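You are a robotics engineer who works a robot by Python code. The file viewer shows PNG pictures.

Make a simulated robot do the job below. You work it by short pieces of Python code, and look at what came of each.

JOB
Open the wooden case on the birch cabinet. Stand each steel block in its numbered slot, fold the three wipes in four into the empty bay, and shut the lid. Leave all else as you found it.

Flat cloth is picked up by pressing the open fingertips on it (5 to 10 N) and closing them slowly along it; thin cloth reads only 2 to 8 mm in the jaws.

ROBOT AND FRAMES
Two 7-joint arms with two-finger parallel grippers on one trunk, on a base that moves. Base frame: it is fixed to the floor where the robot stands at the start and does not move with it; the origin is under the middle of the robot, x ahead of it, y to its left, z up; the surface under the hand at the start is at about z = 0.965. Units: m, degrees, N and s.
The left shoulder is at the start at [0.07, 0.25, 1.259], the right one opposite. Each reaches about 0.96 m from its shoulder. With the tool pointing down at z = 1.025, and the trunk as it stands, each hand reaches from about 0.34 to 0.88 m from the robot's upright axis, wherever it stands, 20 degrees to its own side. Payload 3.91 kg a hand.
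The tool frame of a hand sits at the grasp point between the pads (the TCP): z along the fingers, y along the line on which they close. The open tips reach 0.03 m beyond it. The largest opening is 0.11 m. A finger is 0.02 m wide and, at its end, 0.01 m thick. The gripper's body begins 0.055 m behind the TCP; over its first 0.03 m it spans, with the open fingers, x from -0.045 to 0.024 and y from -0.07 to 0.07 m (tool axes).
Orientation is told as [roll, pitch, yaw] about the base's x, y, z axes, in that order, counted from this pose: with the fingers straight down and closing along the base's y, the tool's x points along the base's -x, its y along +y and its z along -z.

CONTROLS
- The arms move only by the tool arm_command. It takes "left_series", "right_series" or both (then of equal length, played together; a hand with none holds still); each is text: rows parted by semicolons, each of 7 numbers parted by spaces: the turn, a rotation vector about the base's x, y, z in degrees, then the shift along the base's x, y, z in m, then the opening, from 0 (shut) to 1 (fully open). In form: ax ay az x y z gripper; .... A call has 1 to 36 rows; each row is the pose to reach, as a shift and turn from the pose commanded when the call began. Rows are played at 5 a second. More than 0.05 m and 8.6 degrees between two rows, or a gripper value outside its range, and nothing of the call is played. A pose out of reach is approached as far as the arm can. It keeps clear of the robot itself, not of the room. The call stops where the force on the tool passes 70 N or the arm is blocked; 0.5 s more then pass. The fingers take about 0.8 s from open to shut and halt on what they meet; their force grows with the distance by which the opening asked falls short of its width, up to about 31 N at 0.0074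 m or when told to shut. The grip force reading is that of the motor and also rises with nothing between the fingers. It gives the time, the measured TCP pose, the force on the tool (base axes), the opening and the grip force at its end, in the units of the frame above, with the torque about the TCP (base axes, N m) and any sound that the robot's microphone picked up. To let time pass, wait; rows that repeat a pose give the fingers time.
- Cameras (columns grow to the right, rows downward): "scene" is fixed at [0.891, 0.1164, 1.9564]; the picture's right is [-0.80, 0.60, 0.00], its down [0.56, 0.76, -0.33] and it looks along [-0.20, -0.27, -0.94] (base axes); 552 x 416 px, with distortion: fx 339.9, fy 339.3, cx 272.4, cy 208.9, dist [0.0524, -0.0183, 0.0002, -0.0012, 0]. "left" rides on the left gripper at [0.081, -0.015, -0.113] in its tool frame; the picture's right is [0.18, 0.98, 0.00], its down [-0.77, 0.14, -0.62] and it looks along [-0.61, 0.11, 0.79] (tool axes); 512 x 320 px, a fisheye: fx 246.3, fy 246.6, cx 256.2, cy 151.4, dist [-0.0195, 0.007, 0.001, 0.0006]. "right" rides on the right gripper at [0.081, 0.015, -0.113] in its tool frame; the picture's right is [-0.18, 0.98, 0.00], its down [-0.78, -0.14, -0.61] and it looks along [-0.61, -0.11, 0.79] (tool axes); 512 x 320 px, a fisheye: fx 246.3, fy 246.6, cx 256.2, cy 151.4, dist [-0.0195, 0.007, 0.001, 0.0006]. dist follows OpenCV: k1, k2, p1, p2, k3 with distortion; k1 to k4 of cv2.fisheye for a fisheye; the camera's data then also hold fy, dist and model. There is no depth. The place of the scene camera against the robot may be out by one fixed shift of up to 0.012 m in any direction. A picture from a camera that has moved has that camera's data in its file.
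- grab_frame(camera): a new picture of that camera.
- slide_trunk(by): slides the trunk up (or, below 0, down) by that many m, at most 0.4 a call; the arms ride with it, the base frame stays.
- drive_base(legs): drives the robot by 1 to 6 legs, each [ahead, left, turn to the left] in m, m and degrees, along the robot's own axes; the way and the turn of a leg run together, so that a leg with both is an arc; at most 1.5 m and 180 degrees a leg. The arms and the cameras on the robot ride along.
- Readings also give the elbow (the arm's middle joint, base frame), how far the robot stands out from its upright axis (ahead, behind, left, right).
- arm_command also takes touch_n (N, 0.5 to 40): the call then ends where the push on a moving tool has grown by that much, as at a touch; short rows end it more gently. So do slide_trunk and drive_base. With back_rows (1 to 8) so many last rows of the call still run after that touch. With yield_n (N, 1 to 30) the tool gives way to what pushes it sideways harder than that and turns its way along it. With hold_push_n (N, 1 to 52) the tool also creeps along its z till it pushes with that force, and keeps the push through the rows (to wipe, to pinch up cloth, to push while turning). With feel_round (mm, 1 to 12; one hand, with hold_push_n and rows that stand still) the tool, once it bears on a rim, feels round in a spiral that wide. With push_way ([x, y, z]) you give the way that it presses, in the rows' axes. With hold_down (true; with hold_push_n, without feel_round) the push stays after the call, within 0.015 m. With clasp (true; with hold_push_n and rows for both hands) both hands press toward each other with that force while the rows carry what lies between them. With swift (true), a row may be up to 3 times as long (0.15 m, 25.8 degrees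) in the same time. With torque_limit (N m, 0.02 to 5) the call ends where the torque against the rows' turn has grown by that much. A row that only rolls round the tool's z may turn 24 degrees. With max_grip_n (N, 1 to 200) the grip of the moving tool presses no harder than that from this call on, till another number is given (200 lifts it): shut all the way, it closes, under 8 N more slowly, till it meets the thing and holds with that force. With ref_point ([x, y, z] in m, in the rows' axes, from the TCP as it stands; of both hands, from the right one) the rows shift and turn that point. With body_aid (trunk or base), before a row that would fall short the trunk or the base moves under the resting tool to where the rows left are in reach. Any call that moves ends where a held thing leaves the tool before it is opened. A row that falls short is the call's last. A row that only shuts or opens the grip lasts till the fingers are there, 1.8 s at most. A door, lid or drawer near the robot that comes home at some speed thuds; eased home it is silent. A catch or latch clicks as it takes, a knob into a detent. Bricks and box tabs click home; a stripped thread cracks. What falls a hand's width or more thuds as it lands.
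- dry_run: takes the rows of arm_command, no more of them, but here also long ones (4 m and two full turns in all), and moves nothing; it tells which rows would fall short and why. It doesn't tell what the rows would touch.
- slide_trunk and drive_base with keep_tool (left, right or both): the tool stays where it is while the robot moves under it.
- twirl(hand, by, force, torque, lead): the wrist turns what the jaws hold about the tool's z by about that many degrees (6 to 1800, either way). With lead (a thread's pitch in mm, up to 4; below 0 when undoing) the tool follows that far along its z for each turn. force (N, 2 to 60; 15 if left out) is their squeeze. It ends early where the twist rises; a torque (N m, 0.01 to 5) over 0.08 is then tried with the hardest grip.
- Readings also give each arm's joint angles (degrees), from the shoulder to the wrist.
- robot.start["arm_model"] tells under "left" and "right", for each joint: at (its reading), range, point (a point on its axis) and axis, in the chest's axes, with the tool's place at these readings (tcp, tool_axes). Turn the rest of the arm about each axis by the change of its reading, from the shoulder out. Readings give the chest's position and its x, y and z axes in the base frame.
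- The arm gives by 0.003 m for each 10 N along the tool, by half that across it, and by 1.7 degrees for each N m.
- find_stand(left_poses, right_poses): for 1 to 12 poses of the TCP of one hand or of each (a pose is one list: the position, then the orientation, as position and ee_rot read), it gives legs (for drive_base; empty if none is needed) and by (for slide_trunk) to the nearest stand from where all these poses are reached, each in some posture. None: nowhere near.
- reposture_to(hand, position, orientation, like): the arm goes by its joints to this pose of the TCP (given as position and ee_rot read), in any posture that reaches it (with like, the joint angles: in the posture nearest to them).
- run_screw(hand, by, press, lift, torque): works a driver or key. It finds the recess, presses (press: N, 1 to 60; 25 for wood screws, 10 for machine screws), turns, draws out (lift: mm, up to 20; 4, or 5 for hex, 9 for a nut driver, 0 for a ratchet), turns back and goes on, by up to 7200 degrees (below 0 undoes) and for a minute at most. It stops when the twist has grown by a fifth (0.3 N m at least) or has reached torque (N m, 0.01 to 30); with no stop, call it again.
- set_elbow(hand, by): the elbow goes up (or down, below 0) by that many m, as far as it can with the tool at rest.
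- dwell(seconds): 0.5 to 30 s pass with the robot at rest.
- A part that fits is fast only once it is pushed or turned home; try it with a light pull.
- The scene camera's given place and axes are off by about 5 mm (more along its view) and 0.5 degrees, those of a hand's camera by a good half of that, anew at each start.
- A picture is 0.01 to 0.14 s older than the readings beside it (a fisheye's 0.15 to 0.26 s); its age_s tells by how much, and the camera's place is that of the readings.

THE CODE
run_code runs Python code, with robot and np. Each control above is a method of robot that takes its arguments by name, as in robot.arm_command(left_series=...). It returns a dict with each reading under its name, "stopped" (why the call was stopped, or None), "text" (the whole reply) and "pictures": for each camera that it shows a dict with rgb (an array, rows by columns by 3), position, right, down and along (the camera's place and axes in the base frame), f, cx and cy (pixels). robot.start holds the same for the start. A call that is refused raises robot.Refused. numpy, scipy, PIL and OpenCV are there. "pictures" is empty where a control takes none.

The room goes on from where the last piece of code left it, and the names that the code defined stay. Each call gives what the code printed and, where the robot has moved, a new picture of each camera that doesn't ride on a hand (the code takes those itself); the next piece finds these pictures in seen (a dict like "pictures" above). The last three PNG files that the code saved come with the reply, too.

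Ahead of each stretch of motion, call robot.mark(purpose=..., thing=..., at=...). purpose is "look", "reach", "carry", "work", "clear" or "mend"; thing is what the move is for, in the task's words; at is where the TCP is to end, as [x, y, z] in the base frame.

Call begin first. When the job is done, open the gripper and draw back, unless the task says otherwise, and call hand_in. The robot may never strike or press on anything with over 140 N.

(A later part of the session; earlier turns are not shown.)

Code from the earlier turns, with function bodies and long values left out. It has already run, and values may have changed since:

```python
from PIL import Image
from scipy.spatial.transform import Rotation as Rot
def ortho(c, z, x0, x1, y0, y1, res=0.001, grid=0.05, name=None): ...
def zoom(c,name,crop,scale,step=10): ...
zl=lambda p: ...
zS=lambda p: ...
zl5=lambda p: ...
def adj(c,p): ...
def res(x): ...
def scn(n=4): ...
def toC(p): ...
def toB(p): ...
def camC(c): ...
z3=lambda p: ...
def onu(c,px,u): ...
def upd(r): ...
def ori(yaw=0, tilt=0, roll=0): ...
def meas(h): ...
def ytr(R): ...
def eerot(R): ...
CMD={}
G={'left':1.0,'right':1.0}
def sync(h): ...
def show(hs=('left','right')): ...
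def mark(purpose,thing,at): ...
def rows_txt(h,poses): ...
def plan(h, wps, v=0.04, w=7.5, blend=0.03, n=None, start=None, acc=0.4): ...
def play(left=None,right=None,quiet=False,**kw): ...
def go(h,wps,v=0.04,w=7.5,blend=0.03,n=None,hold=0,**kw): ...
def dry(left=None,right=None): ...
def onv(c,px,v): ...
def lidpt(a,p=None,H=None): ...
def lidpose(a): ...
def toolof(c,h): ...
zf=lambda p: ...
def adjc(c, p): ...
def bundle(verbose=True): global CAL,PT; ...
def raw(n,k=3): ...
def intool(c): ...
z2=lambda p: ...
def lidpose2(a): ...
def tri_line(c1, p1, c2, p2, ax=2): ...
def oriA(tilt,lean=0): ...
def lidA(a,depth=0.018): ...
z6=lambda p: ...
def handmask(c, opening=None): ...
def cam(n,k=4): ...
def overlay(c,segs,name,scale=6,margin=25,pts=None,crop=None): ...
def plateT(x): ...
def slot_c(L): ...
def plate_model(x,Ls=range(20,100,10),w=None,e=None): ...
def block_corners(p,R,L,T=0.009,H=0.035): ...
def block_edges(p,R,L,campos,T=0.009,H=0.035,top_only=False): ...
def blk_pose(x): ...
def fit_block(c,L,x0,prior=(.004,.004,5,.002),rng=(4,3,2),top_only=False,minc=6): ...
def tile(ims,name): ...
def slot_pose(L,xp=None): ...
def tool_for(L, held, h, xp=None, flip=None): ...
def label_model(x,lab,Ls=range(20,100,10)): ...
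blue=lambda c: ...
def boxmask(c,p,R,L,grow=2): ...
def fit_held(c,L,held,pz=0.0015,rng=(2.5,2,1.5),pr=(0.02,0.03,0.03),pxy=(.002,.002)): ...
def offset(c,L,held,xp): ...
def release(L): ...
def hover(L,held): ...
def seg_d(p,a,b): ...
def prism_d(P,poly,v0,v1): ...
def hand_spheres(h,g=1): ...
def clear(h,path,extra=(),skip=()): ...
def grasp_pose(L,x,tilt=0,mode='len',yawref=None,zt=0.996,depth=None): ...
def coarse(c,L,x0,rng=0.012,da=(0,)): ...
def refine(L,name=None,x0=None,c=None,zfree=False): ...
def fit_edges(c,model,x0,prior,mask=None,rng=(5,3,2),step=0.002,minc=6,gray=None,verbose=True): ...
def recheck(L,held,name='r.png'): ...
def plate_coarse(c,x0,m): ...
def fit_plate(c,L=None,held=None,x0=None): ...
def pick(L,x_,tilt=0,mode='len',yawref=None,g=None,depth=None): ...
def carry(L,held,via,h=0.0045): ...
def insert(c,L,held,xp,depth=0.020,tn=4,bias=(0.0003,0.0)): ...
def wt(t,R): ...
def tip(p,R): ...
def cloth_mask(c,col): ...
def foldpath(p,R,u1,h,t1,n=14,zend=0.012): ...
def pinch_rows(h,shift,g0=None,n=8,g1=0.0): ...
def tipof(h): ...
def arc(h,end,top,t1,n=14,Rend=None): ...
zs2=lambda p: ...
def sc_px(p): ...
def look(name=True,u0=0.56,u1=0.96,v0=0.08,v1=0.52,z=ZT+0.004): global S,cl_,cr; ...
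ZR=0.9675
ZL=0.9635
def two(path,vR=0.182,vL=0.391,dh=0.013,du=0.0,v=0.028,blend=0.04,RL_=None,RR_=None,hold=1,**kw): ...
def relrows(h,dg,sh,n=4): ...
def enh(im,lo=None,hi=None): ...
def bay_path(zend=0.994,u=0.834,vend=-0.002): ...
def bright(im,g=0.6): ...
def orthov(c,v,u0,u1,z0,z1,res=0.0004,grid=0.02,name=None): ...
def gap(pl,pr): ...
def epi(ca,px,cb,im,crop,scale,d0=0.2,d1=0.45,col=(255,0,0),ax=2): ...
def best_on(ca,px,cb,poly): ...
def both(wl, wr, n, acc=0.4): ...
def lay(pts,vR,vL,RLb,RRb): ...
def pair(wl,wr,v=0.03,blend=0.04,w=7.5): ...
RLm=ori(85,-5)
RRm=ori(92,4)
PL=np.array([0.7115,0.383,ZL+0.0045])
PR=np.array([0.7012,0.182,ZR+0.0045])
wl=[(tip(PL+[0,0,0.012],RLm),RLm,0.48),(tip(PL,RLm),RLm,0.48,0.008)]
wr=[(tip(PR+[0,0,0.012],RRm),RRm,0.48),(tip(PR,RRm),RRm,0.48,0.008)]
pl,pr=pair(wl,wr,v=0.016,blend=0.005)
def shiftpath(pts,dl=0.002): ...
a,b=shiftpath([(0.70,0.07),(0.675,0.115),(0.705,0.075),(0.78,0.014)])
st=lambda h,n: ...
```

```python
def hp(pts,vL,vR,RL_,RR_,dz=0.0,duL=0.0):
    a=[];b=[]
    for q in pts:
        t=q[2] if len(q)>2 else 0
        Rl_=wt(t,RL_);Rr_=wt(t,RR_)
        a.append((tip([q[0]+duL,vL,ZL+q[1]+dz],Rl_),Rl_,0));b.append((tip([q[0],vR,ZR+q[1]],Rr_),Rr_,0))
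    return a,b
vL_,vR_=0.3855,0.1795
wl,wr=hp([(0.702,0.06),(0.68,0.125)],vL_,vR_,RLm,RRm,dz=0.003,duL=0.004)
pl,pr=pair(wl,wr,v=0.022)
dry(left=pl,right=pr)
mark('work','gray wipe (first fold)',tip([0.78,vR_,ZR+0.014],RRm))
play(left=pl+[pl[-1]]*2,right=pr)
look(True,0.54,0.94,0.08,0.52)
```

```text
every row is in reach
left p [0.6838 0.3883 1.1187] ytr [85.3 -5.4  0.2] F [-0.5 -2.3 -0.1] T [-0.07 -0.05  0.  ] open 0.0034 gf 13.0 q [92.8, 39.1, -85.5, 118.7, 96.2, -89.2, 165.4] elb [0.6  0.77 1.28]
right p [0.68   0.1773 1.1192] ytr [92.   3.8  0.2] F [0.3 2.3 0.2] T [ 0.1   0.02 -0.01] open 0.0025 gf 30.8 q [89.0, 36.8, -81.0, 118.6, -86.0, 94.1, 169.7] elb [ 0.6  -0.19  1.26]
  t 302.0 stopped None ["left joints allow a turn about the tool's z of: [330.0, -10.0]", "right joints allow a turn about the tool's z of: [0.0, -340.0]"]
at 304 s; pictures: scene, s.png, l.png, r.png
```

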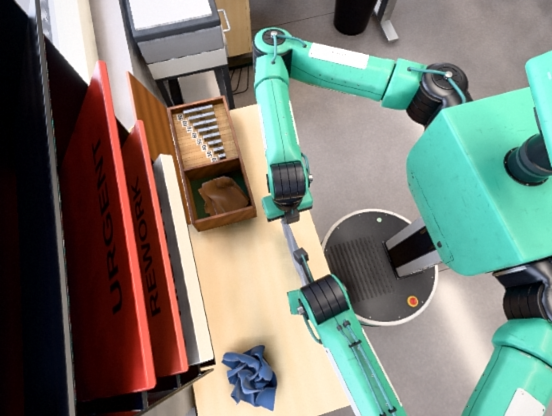

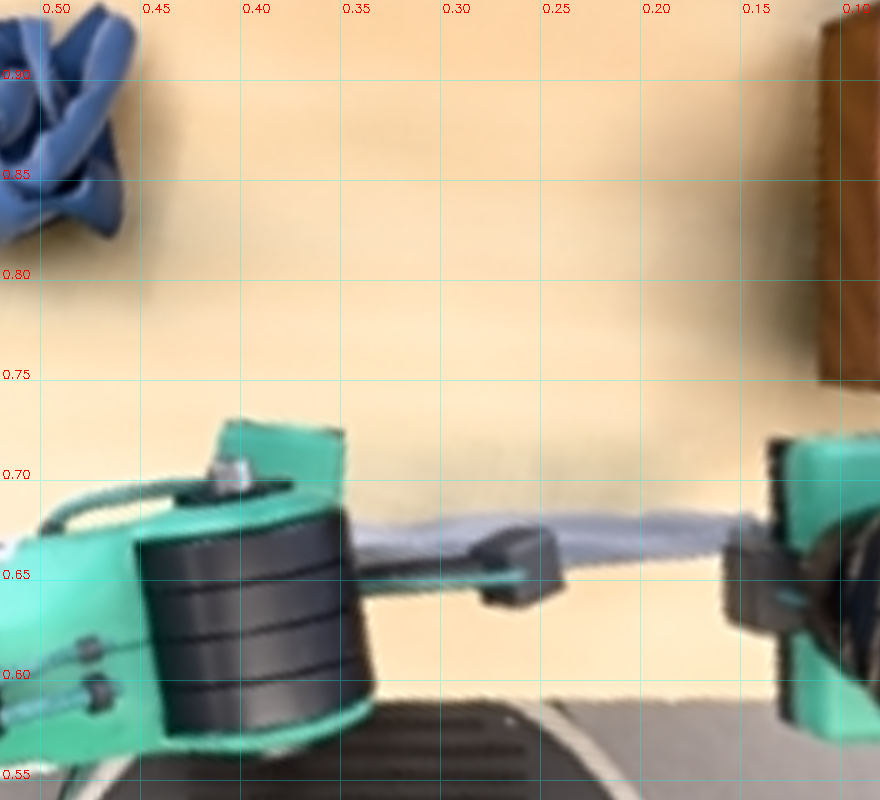

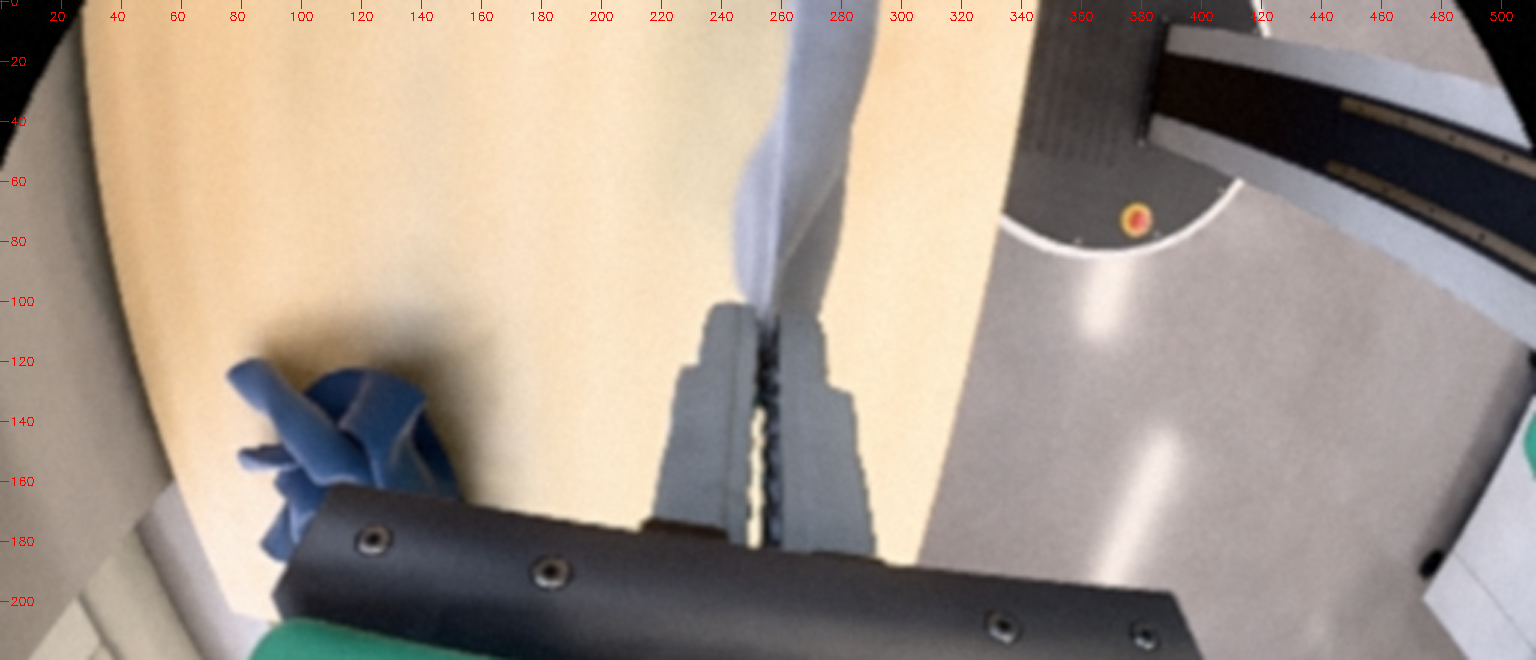

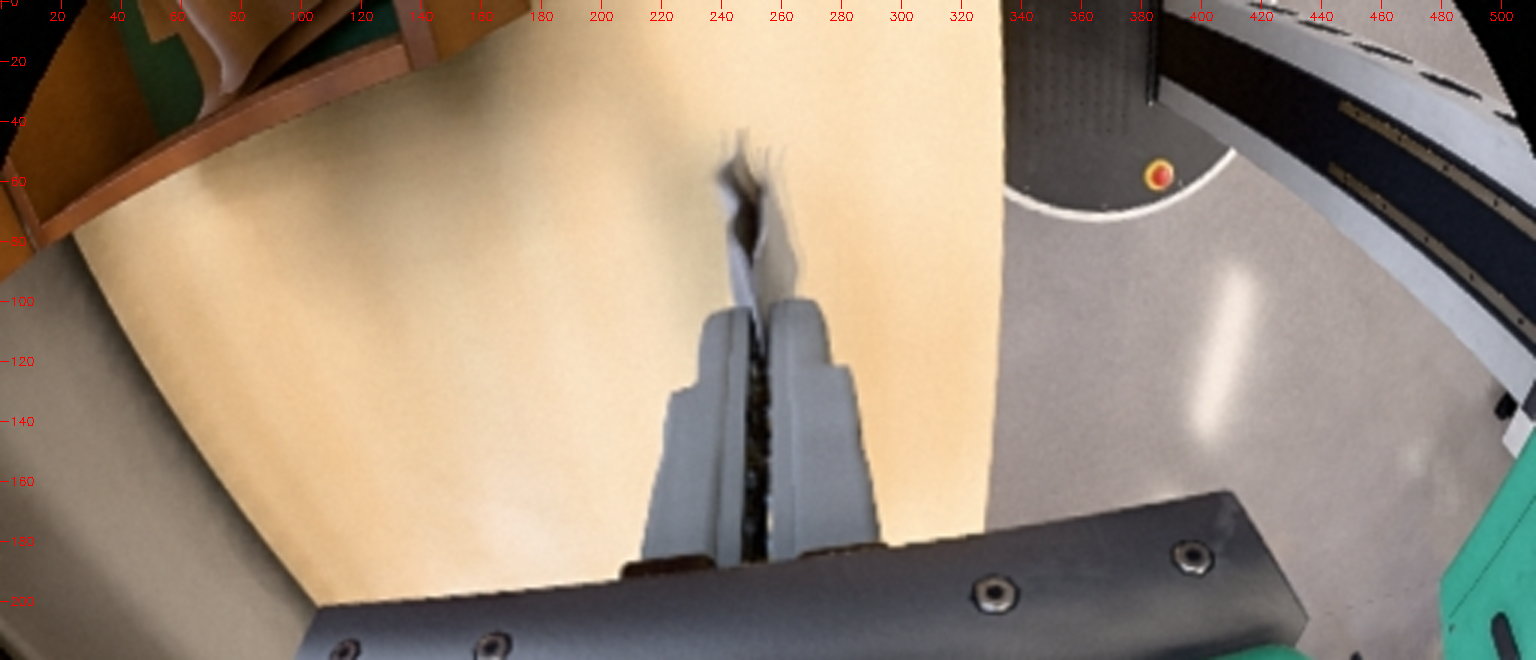

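```python
wl,wr=hp([(0.695,0.095),(0.73,0.06),(0.775,0.028),(0.80,0.016)],vL_-0.001,vR_+0.001,RLm,RRm,dz=-0.002,duL=-0.004)
pl,pr=pair(wl,wr,v=0.02)
dry(left=pl,right=pr);clear('left',pl);clear('right',pr)
play(left=pl+[pl[-1]]*2,right=pr)
look(True,0.54,0.94,0.08,0.52)
```

```text
every row is in reach
left 10 rows; clearance {}
right 10 rows; clearance {'case': (0.044, 9, (0.022, 0.07, -0.057))}
left p [0.7956 0.3873 1.0039] ytr [85.3 -5.3  0.2] F [-0.4 -0.6  0.4] T [-0.05 -0.03 -0.01] open 0.0034 gf 12.9 q [83.8, 33.1, -91.3, 97.5, 86.8, -81.4, 149.9] elb [0.62 0.73 1.22]
right p [0.7999 0.178  1.0106] ytr [92.1  3.7  0.1] F [0.6 0.7 2.4] T [ 0.02  0.02 -0.01] open 0.0025 gf 30.7 q [81.6, 31.1, -87.3, 96.2, -95.7, 85.9, 152.6] elb [ 0.62 -0.16  1.21]
  t 306.3 stopped None ["left joints allow a turn about the tool's z of: [320.0, -20.0]", "right joints allow a turn about the tool's z of: [20.0, -320.0]"]
at 306 s; pictures: scene, s.png, l.png, r.png
```

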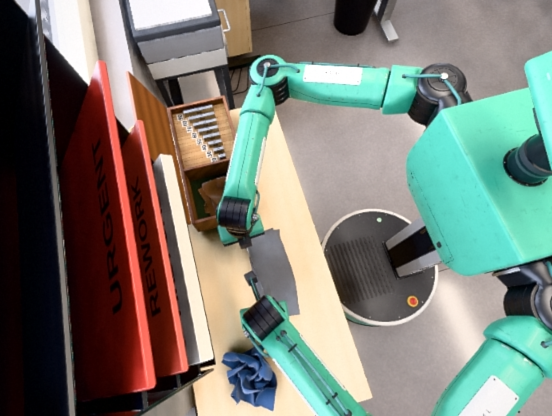

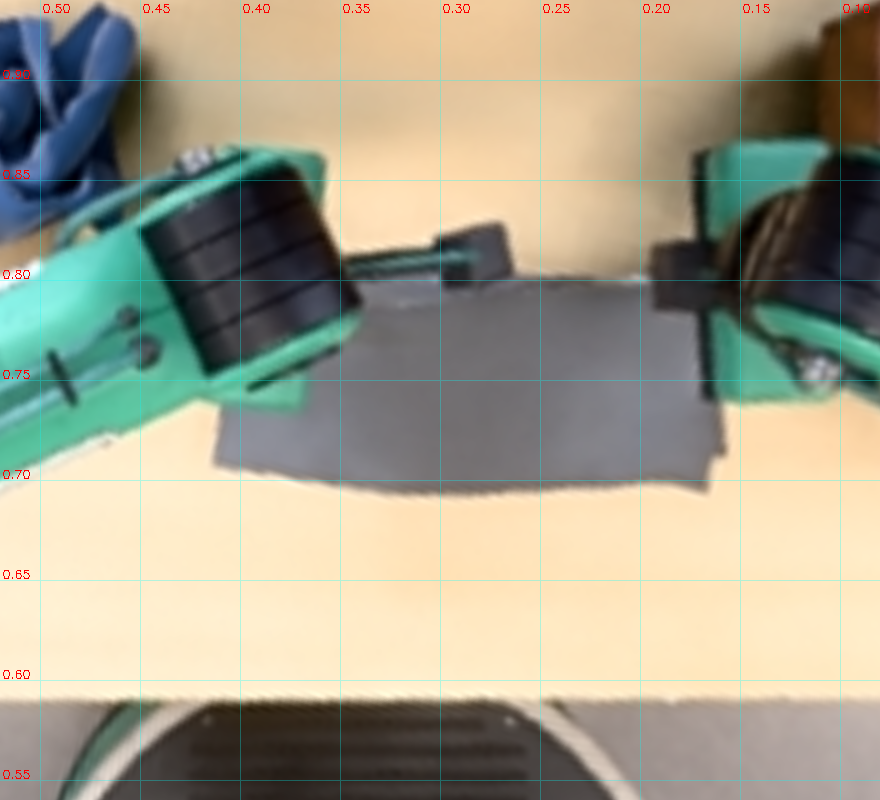

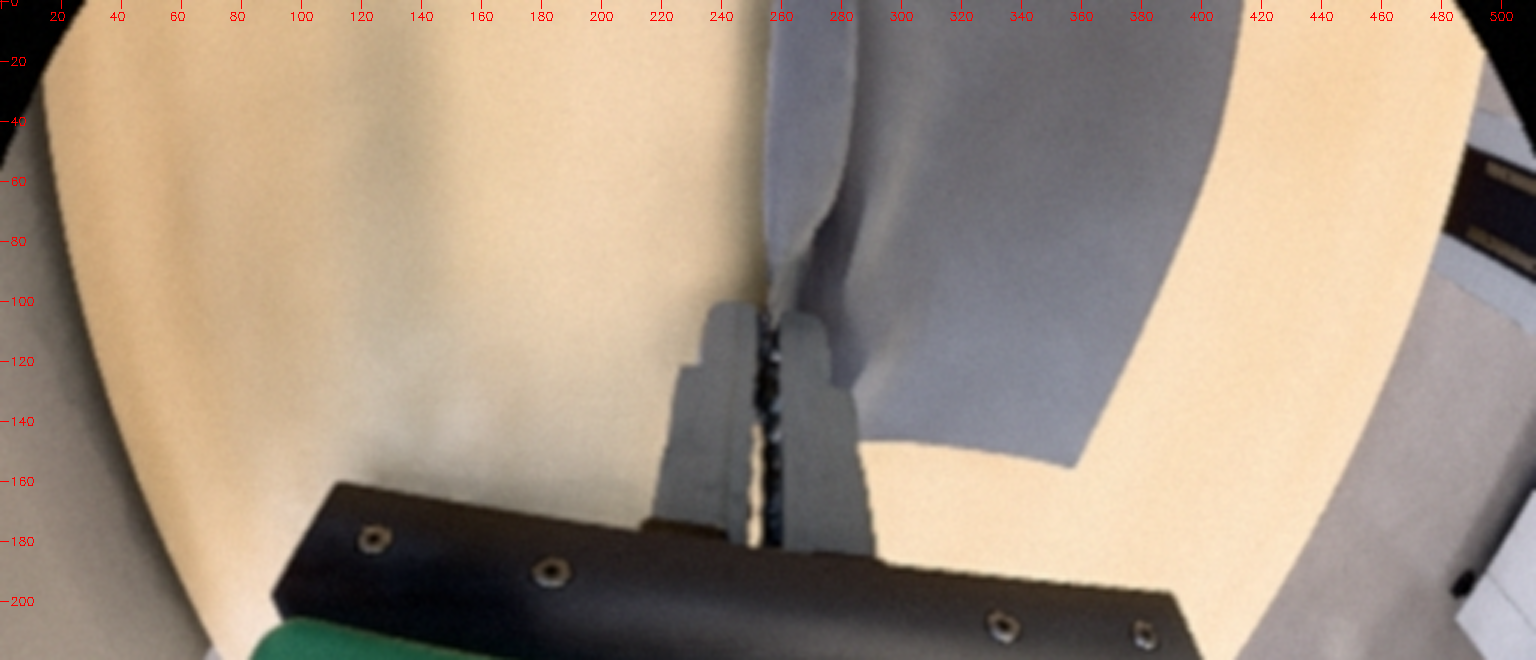

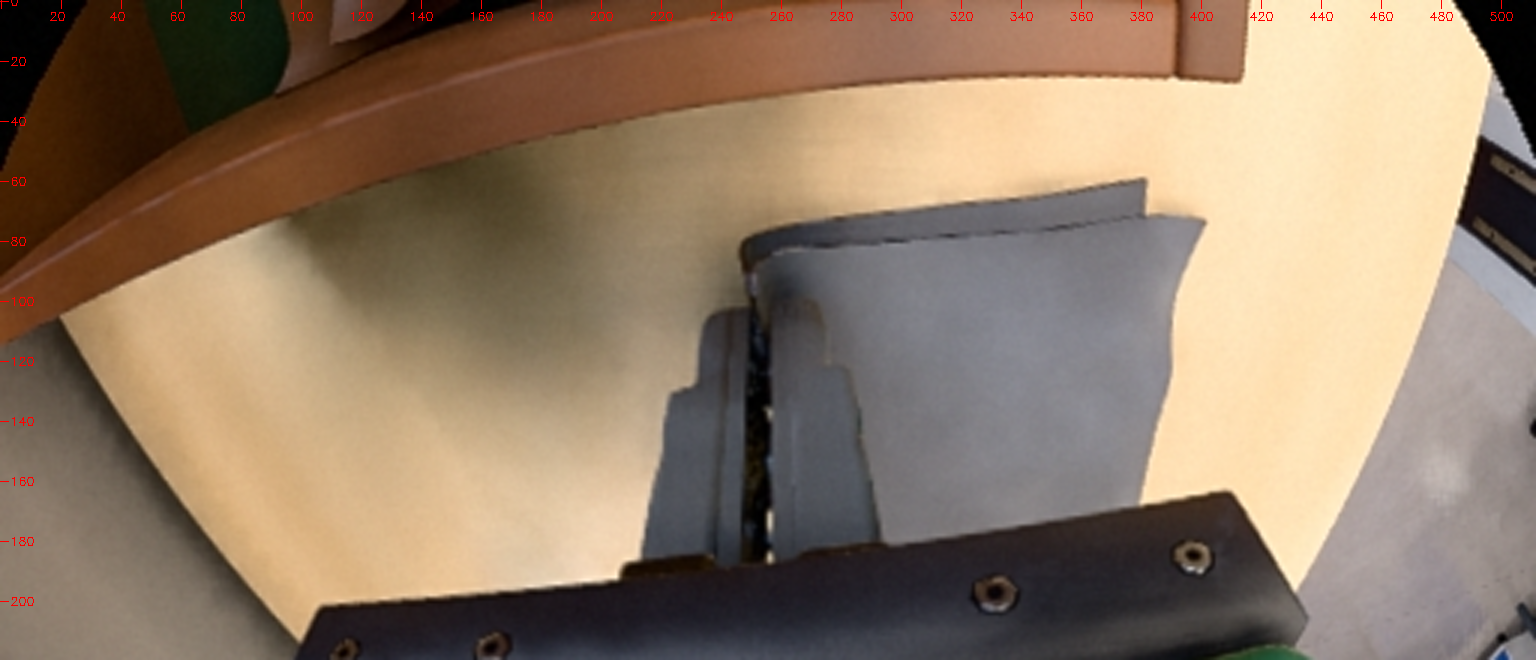

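```python
pL_=tipof('left');pR_=tipof('right')
wl=[(tip(pL_+[0.012,0,0.002],RLm),RLm,0.28,0.004)];wr=[(tip(pR_+[0.012,0,0.002],RRm),RRm,0.28,0.004)]
pl,pr=pair(wl,wr,v=0.012,blend=0)
R2=ori(180,0)
RLb=wt(20,ori(45,0))
wl2=[(tip(pL_+[0.014,0.004,0.05],RLm),RLm,0.34),(tip([0.80,0.46,1.07],wt(10,ori(65,0))),wt(10,ori(65,0)),0.4),(tip([0.80,0.58,1.085],RLb),RLb,0.4)]
wr2=[(tip(pR_+[0.012,0.002,0.045],ori(97,2)),ori(97,2),0.34),(tip([0.775,0.24,ZR+0.07],ori(140,0)),ori(140,0),0.55),(tip([0.757,0.28,ZR+0.055],R2),R2,0.72)]
n=max(len(plan('left',wl2,0.025,start=pl[-1])),len(plan('right',wr2,0.025,start=pr[-1])))
pl2=plan('left',wl2,0.025,start=pl[-1],n=n-2);pl2+=[pl2[-1]]*2;pr2=plan('right',wr2,0.025,start=pr[-1],n=n)
dry(left=pl+pl2,right=pr+pr2);clear('left',pl+pl2);clear('right',pr+pr2);gap(pl+pl2,pr+pr2)
```

```text
every row is in reach
left 19 rows; clearance {'rack': (0.03, 7, (0, 0, -0.19))}
right 19 rows; clearance {'rack': (0.031, 7, (0, 0, -0.19)), 'lid': (0.055, 4, (0.018, -0.075, -0.09)), 'case': (0.042, 3, (0.022, 0.07, -0.057))}
hand gap (np.float64(0.043), 6, (0.081, -0.015, -0.113), (-0.045, 0, -0.11)) tips [0.204, 0.204, 0.204, 0.204, 0.204, 0.204, 0.204, 0.206, 0.216, 0.228, 0.24, 0.253, 0.268, 0.283, 0.299, 0.316, 0.318, 0.312, 0.309]
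at 306 s; pictures: scene
```

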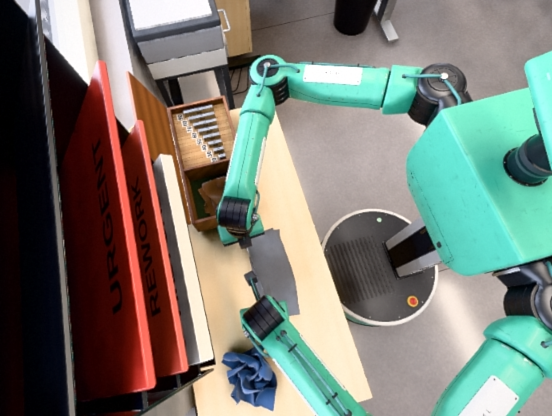

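```python
mark('clear','gray wipe (let go of the first fold)',pr[-1][0])
play(left=pl,right=pr,quiet=True)
mark('reach','gray wipe (middle of the strip)',tip([0.757,0.28,ZR],R2))
play(left=pl2+[pl2[-1]],right=pr2)
look(True,0.60,0.96,0.10,0.66)
```

```text
left p [0.7899 0.5805 1.11  ] ytr [ 47.1  13.7 -14.4] F [-0.5  0.5  0.1] T [-0.02 -0.05 -0.03] open 0.0437 gf 0.2 q [92.5, 60.6, -89.1, 114.7, 76.0, -80.7, 100.8] elb [0.49 0.87 1.28]
right p [0.7568 0.2801 1.0487] ytr [179.7  -0.3   0.3] F [0.5 0.2 0.1] T [-0.01  0.06 -0.01] open 0.0781 gf 0.1 q [85.8, 18.4, -88.5, 97.0, -94.6, 90.8, 78.6] elb [ 0.66 -0.08  1.24]
  t 312.0 stopped None ["left joints allow a turn about the tool's z of: [270.0, -70.0]", "right joints allow a turn about the tool's z of: [90.0, -250.0]"]
at 312 s; pictures: scene, s.png, l.png, r.png
```

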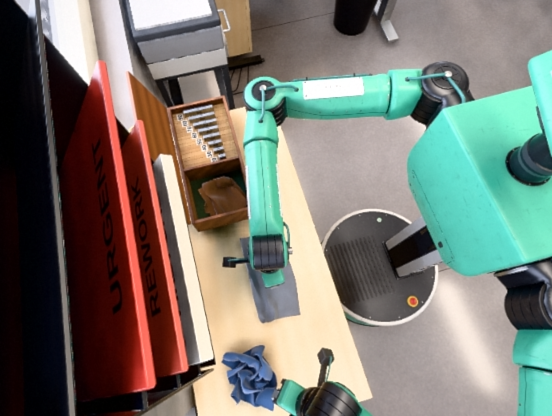

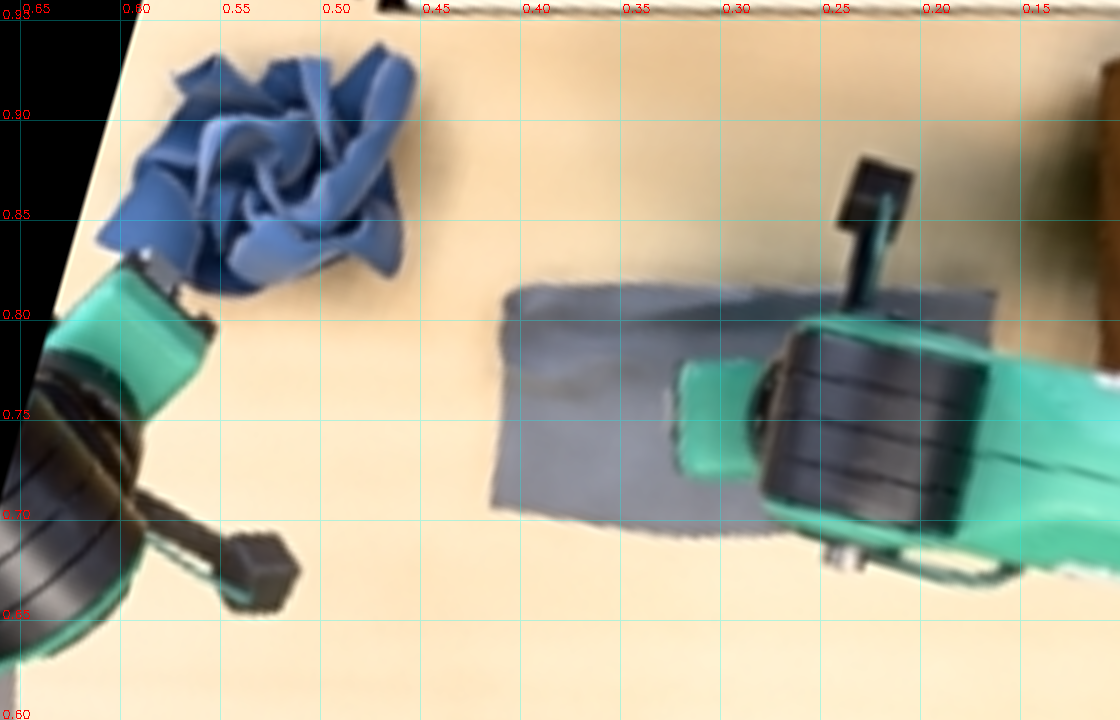

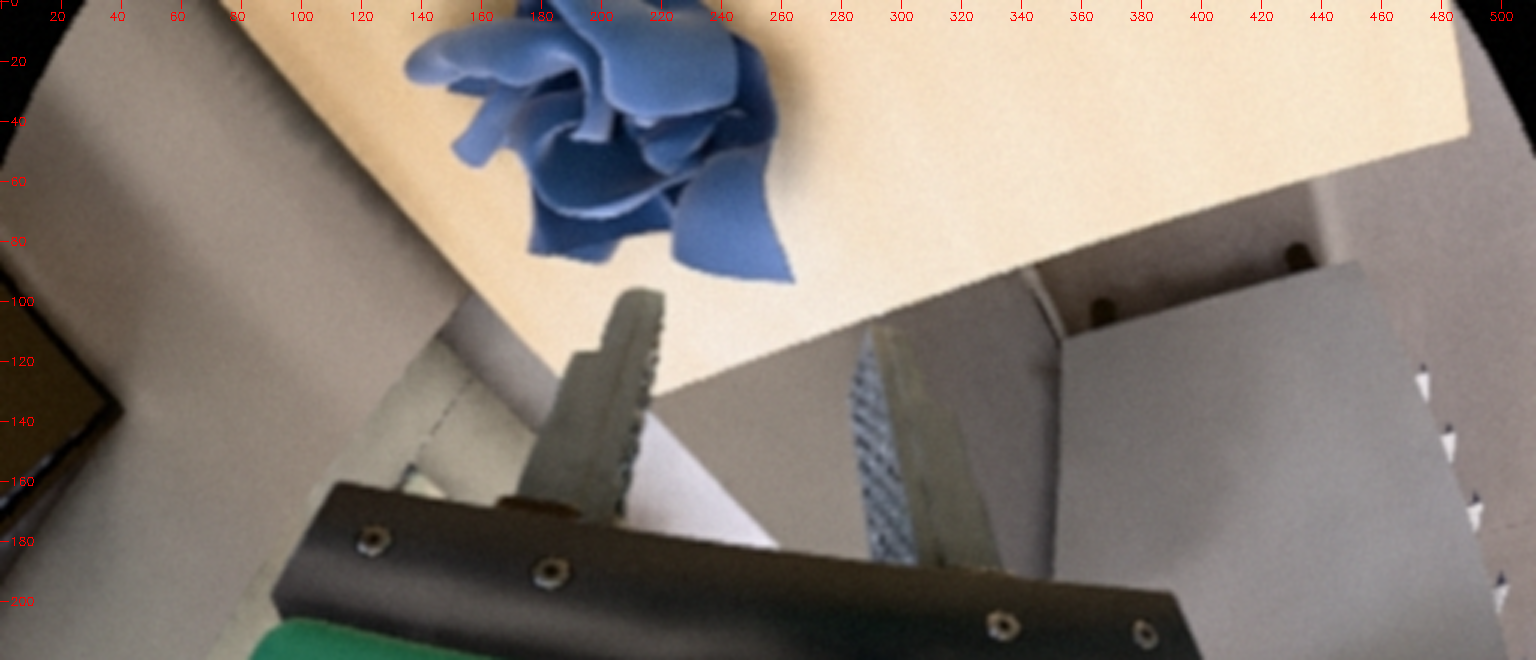

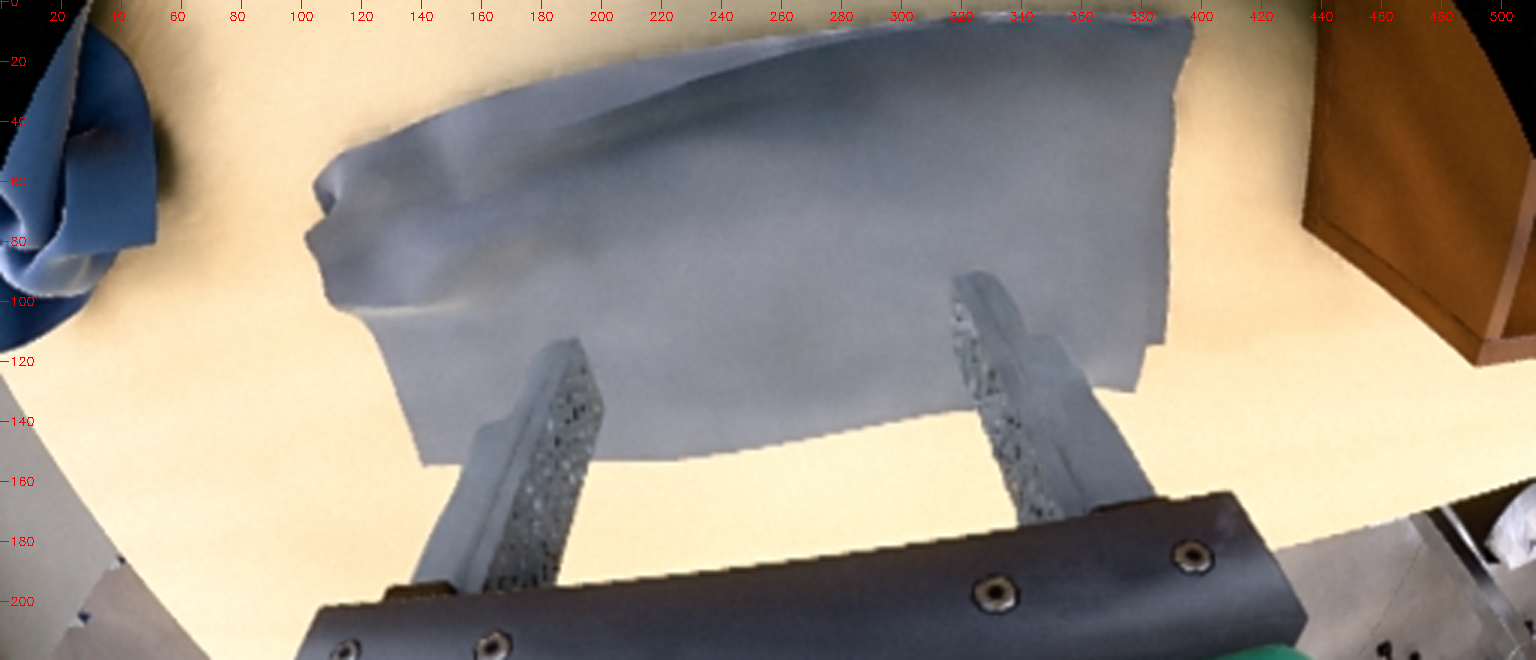

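```python
Rq=ori(106,3)
wr=[(tip([0.765,0.25,1.075],ori(168,0)),ori(168,0),0.65),(tip([0.785,0.14,1.085],ori(130,0)),ori(130,0),0.5),(tip([0.812,0.066,1.068],Rq),Rq,0.46),(tip([0.817,0.062,1.035],Rq),Rq,0.46,0.02)]
pr=plan('right',wr,0.03)
dry(right=pr);clear('right',pr)
mark('mend','brown wipe (take it out to refold it evenly)',pr[-1][0])
play(right=pr+[pr[-1]]*2)
cr=cam('right',12)
im=ortho(cr,0.99,0.73,0.94,-0.08,0.13,res=0.00025,grid=0.02)
Image.fromarray(enh(im,0,190)).save('s.png')
z=zoom(cr,None,(100,0,420,200),4,10)
Image.fromarray(enh(z,0,190)).save('r.png')
```

```text
every row is in reach
right 14 rows; clearance {'rack': (0.023, 9, (0, 0, -0.19)), 'lid': (0.037, 13, (0.018, -0.075, -0.09))}
right p [0.8173 0.06   1.0616] ytr [106.    2.8   0.3] F [-0.2  0.   0.4] T [-0.   -0.04  0.  ] open 0.0499 gf 0.1 q [84.8, 43.2, -84.8, 96.2, -91.4, 90.4, 126.6] elb [ 0.58 -0.23  1.24]
  t 316.1 stopped None ["right joints allow a turn about the tool's z of: [40.0, -290.0]"]
at 316 s; pictures: scene, s.png, r.png
```

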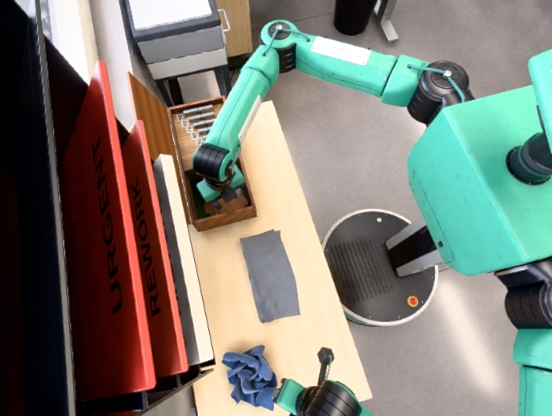

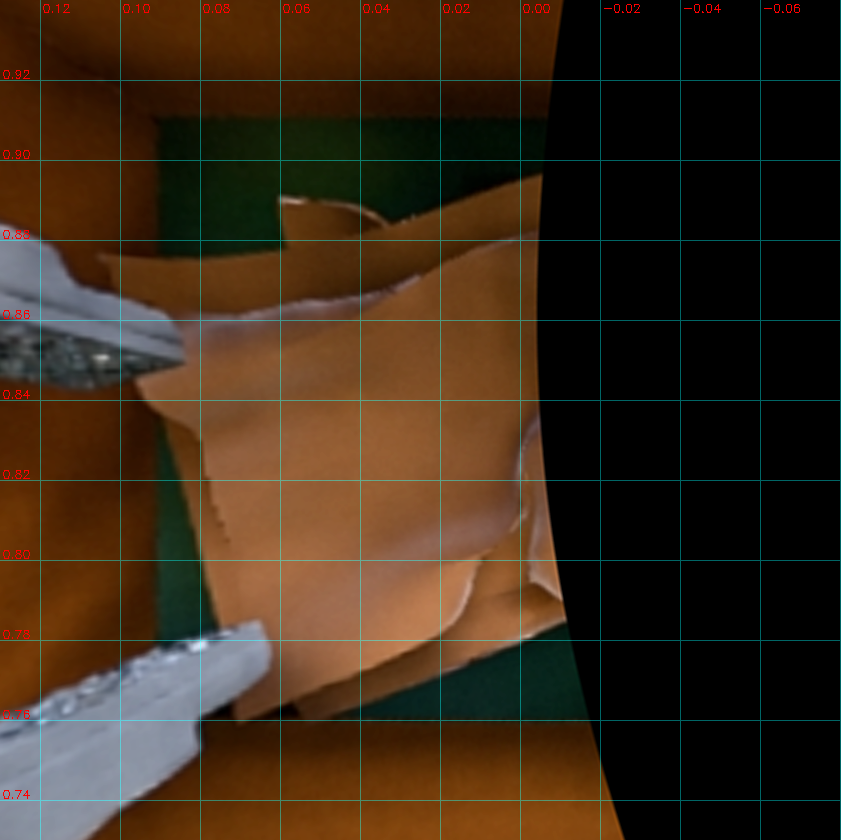

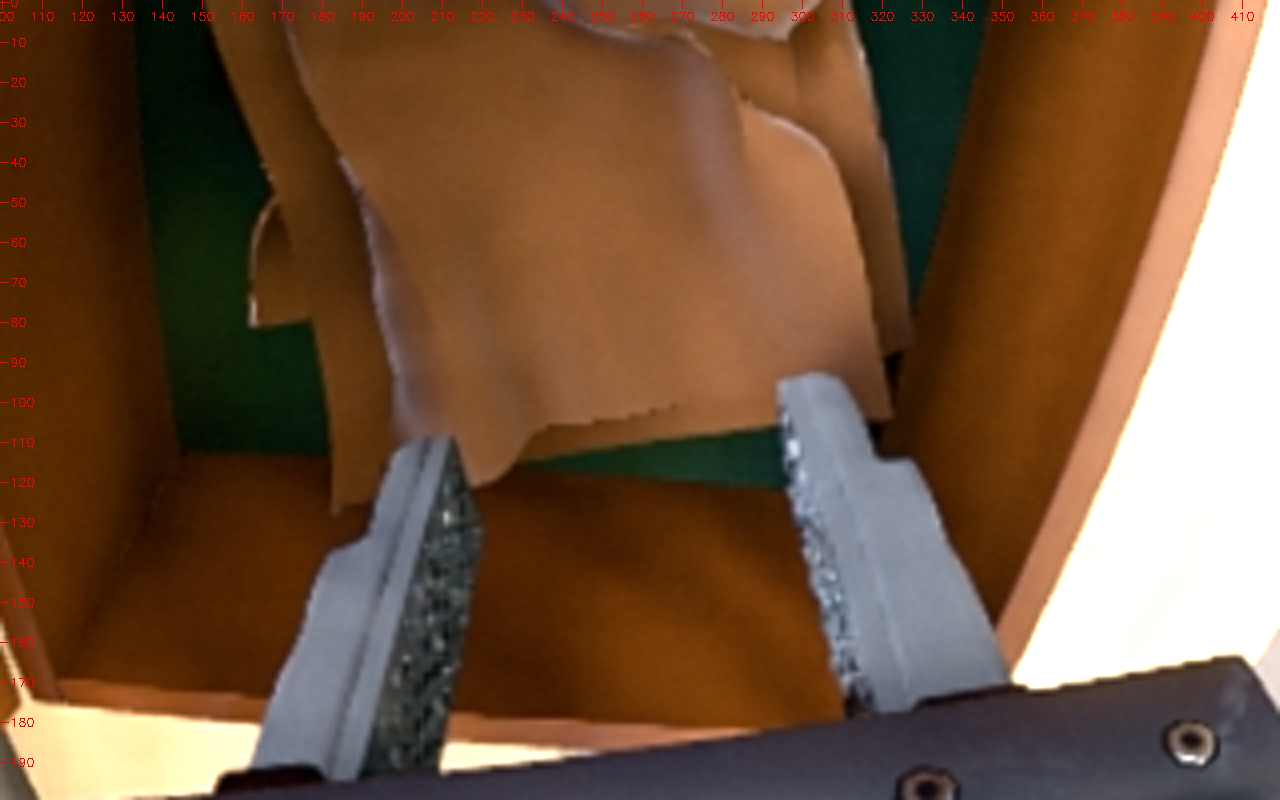

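```python
Rq=ori(98,3)
Pq=np.array([0.8465,0.071,0.9885])
pr=plan('right',[(tip(Pq+[-0.002,-0.002,0.03],Rq),Rq,0.39),(tip(Pq,Rq),Rq,0.39,0.012)],0.018,blend=0.012)
clear('right',pr)
mark('mend','brown wipe (take it out to refold it evenly)',pr[-1][0])
play(right=pr+[pr[-1]]*2)
cr=cam('right',12)
z=zoom(cr,None,(130,20,380,190),5,10)
Image.fromarray(enh(z,0,190)).save('r.png')
```

```text
right 6 rows; clearance {'rack': (0.024, 2, (0, 0, -0.19)), 'lid': (-0.0, 5, (0.018, -0.075, -0.09)), 'case': (0.021, 5, (0.022, -0.07, -0.057))}
right p [0.8468 0.0694 1.0151] ytr [97.8  2.6  0.4] F [ 0.1 -0.1  0.2] T [0.01 0.   0.  ] open 0.0418 gf 0.1 q [81.3, 39.3, -86.1, 89.3, -94.6, 86.7, 131.8] elb [ 0.59 -0.21  1.22]
  t 317.7 stopped None ["right joints allow a turn about the tool's z of: [40.0, -300.0]"]
at 318 s; pictures: scene, r.png
```

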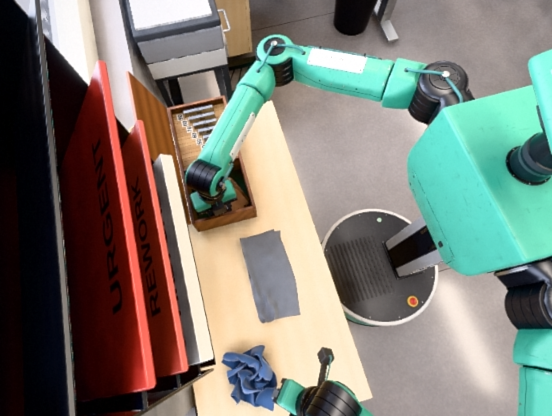

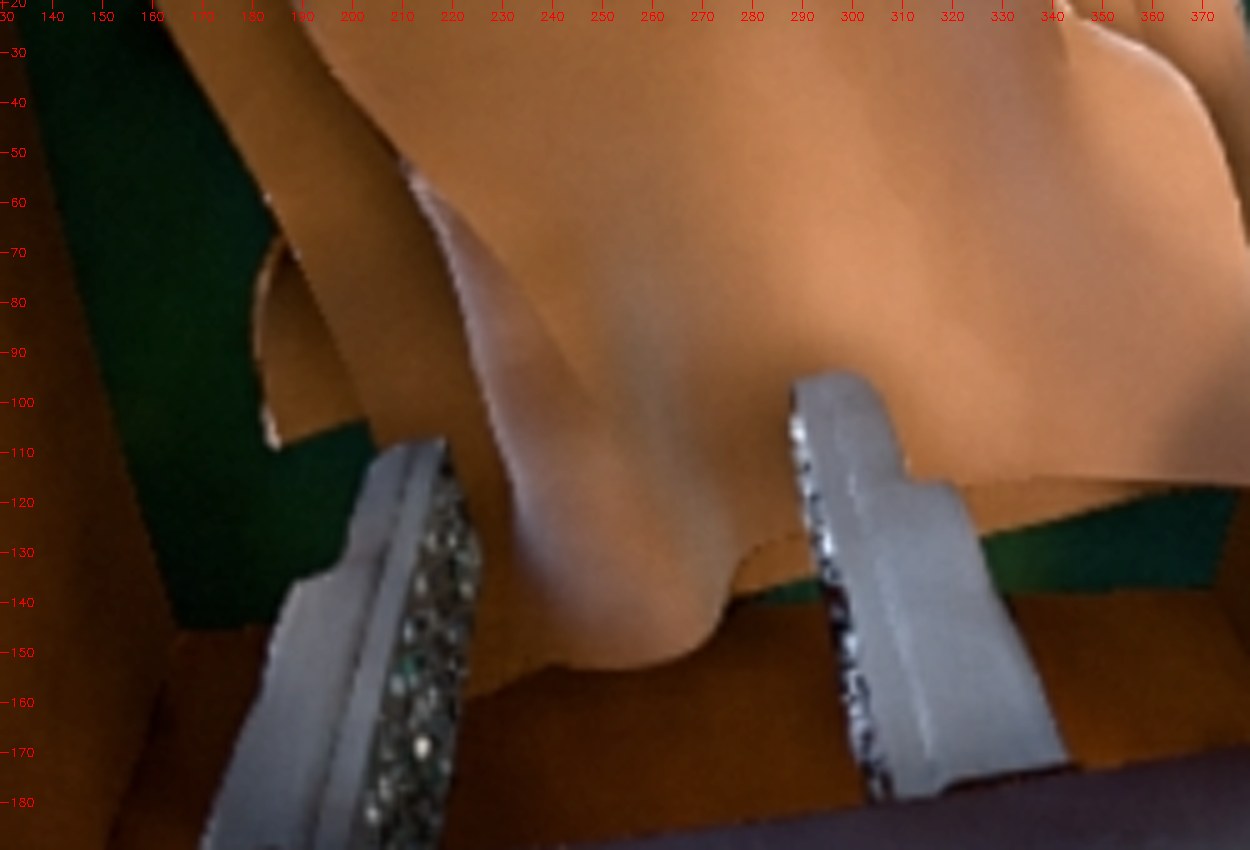

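```python
Rq2=wt(7,Rq)
pr=plan('right',[(tip(Pq+[0.008,0,-0.0005],Rq2),Rq2,0.0)],0.002,w=1.6,n=5,acc=1.0)
clear('right',pr)
play(right=pr+[pr[-1]]*2)
cr=cam('right',6)
z=zoom(cr,None,(130,20,380,190),5,10)
Image.fromarray(enh(z,0,190)).save('l.png')
Rq3=wt(10,Rq)
pr=plan('right',[(tip(Pq+[-0.012,-0.02,0.07],Rq3),Rq3,0.0)],0.02)
clear('right',pr)
play(right=pr+[pr[-1]]*2)
cr=cam('right',6)
z=zoom(cr,None,(100,0,420,200),4,10)
Image.fromarray(enh(z,0,190)).save('r.png')
```

```text
right 5 rows; clearance {'rack': (0.038, 0, (0, 0, -0.19)), 'lid': (0.002, 0, (0.018, -0.075, -0.09)), 'case': (0.012, 4, (0.022, 0.07, -0.057))}
right p [0.8505 0.0695 1.0165] ytr [98.2  1.8 -6.5] F [-0.8 -0.7  4.2] T [0.02 0.07 0.01] open 0.0034 gf 31.0 q [81.1, 41.1, -86.1, 93.3, -100.2, 82.2, 134.0] elb [ 0.58 -0.22  1.22]
  t 319.4 stopped None ["right joints allow a turn about the tool's z of: [40.0, -300.0]"]
right 6 rows; clearance {'rack': (0.046, 2, (0, 0, -0.19)), 'lid': (0.012, 0, (0.018, -0.075, -0.09)), 'case': (0.018, 0, (0.022, 0.07, -0.057))}
right p [0.83   0.0487 1.0848] ytr [98.2  1.5 -9.5] F [ 0.2 -0.2  0. ] T [0.03 0.04 0.  ] open 0.0028 gf 30.6 q [86.6, 46.5, -84.2, 100.7, -97.7, 85.8, 135.8] elb [ 0.56 -0.25  1.25]
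  t 321.1 stopped None ["right joints allow a turn about the tool's z of: [30.0, -300.0]"]
at 321 s; pictures: scene, l.png, r.png
```

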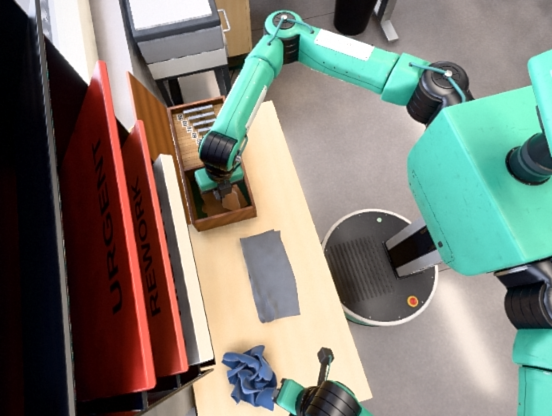

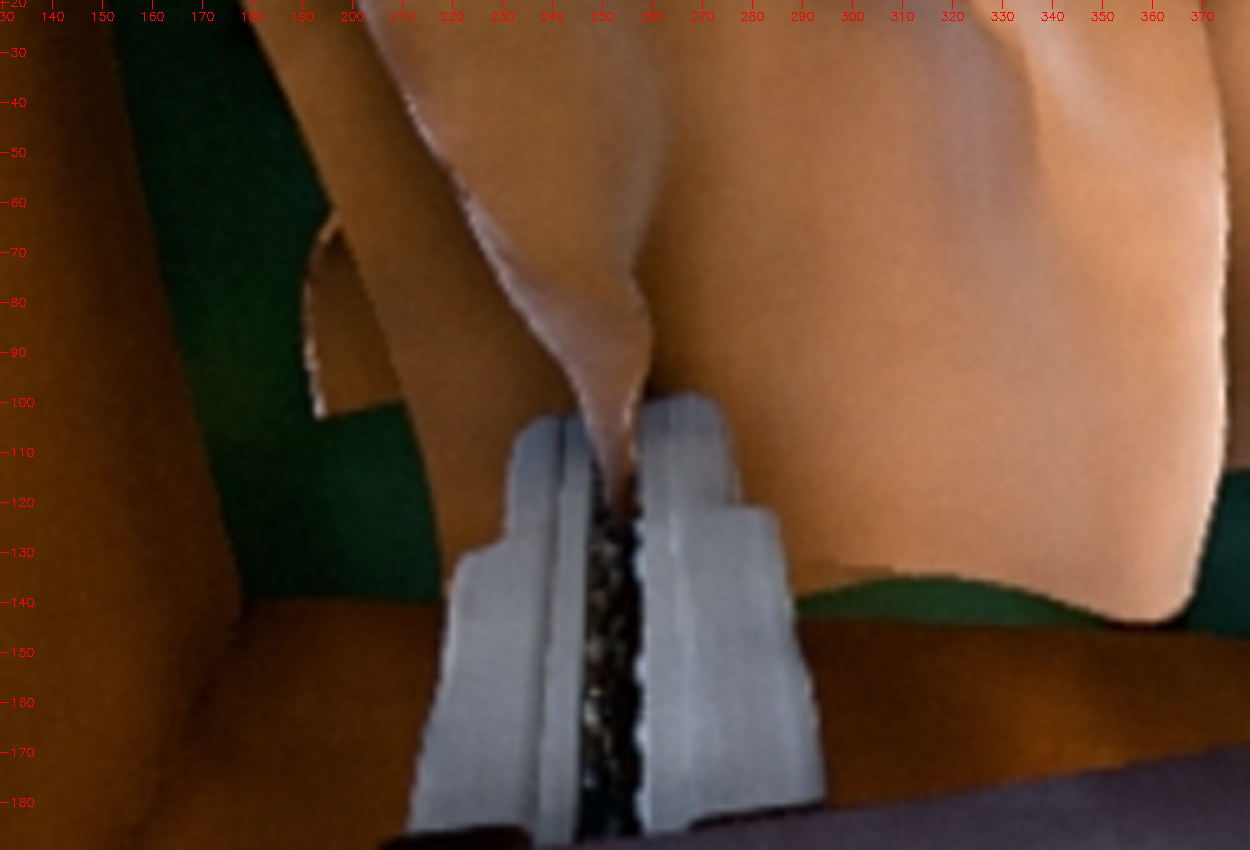

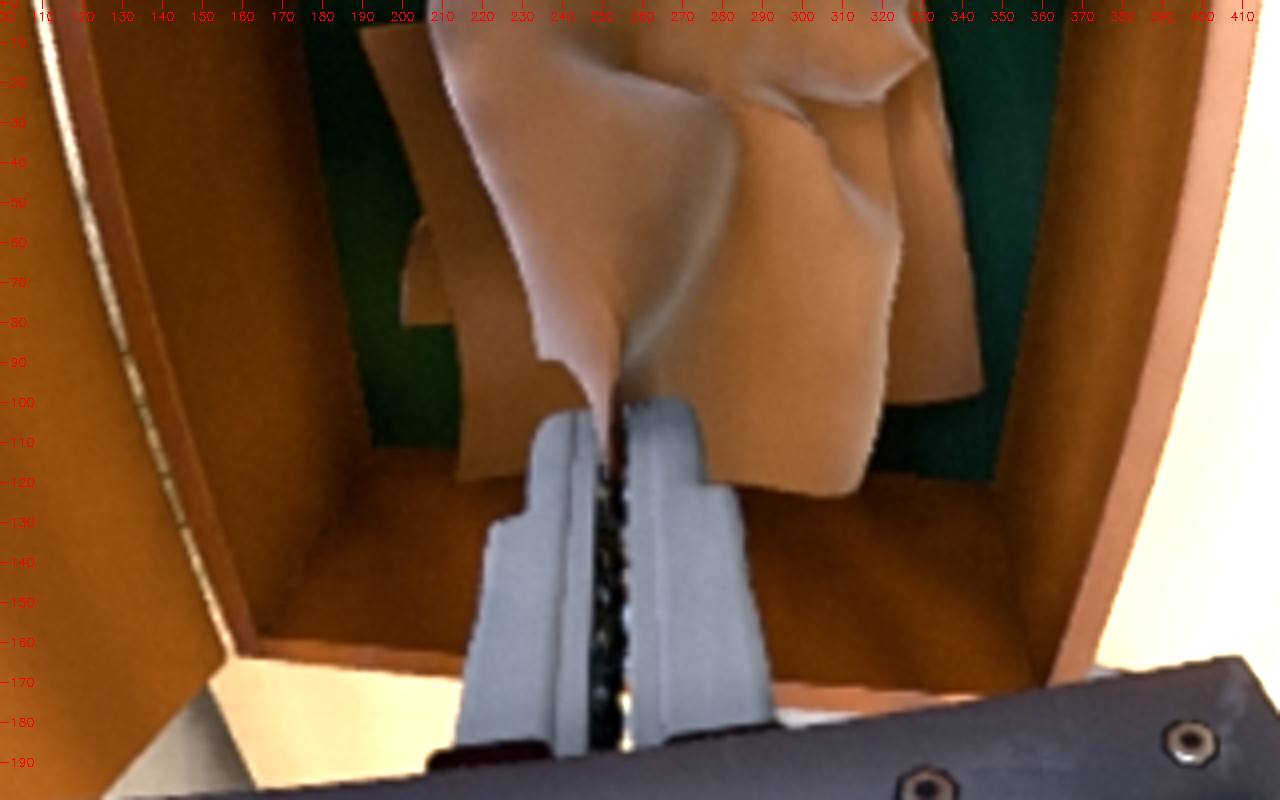

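```python
R0_=ori(0)
for yw in (0,):
  for lean in (0,6,12):
    Rl_=Rot.from_euler('x',-lean,degrees=True).as_matrix()@ori(yw)
    print(lean,Rl_[:,2].round(2))
    pl=plan('left',[(tip([0.757,0.29,1.02],R0_),R0_,0.7),(tip([0.80,0.185,1.088],wt(12,R0_)),wt(12,R0_),0),(tip([0.834,0.068,1.066],wt(10,Rl_)),wt(10,Rl_),0),(tip([0.834,-0.004,0.994],wt(3,Rl_)),wt(3,Rl_),0)],0.04)
    dry(left=pl)
```

```text
0 [ 0.  0. -1.]
left hand would fall short: row 14, 15, 16, 17, 18 (row 14: the arm would meet the other arm; short by 0.037 m and 1.0 degrees; no clear posture reaches the last pose from here; it does with the base 0.071 m ahead and -0.071 to the left and the trunk moved by 0.15; with body_aid the robot looks for a place from which the rows are in reach)
6 [ 0.   -0.1  -0.99]
left hand would fall short: row 14, 15, 16, 17, 18 (row 14: the arm would meet the other arm; short by 0.029 m and 2.0 degrees; no clear posture reaches the last pose from here; it does with the base 0.1 m ahead and 0.0 to the left and the trunk moved by 0.15; with body_aid the robot looks for a place from which the rows are in reach)
12 [ 0.   -0.21 -0.98]
left hand would fall short: row 14, 15, 16, 17, 18 (row 14: the arm would meet the other arm; short by 0.019 m and 2.0 degrees; no clear posture reaches the last pose from here; it does with the base 0.1 m ahead and 0.0 to the left and the trunk moved by 0.15; with body_aid the robot looks for a place from which the rows are in reach)
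at 321 s; pictures: scene
```

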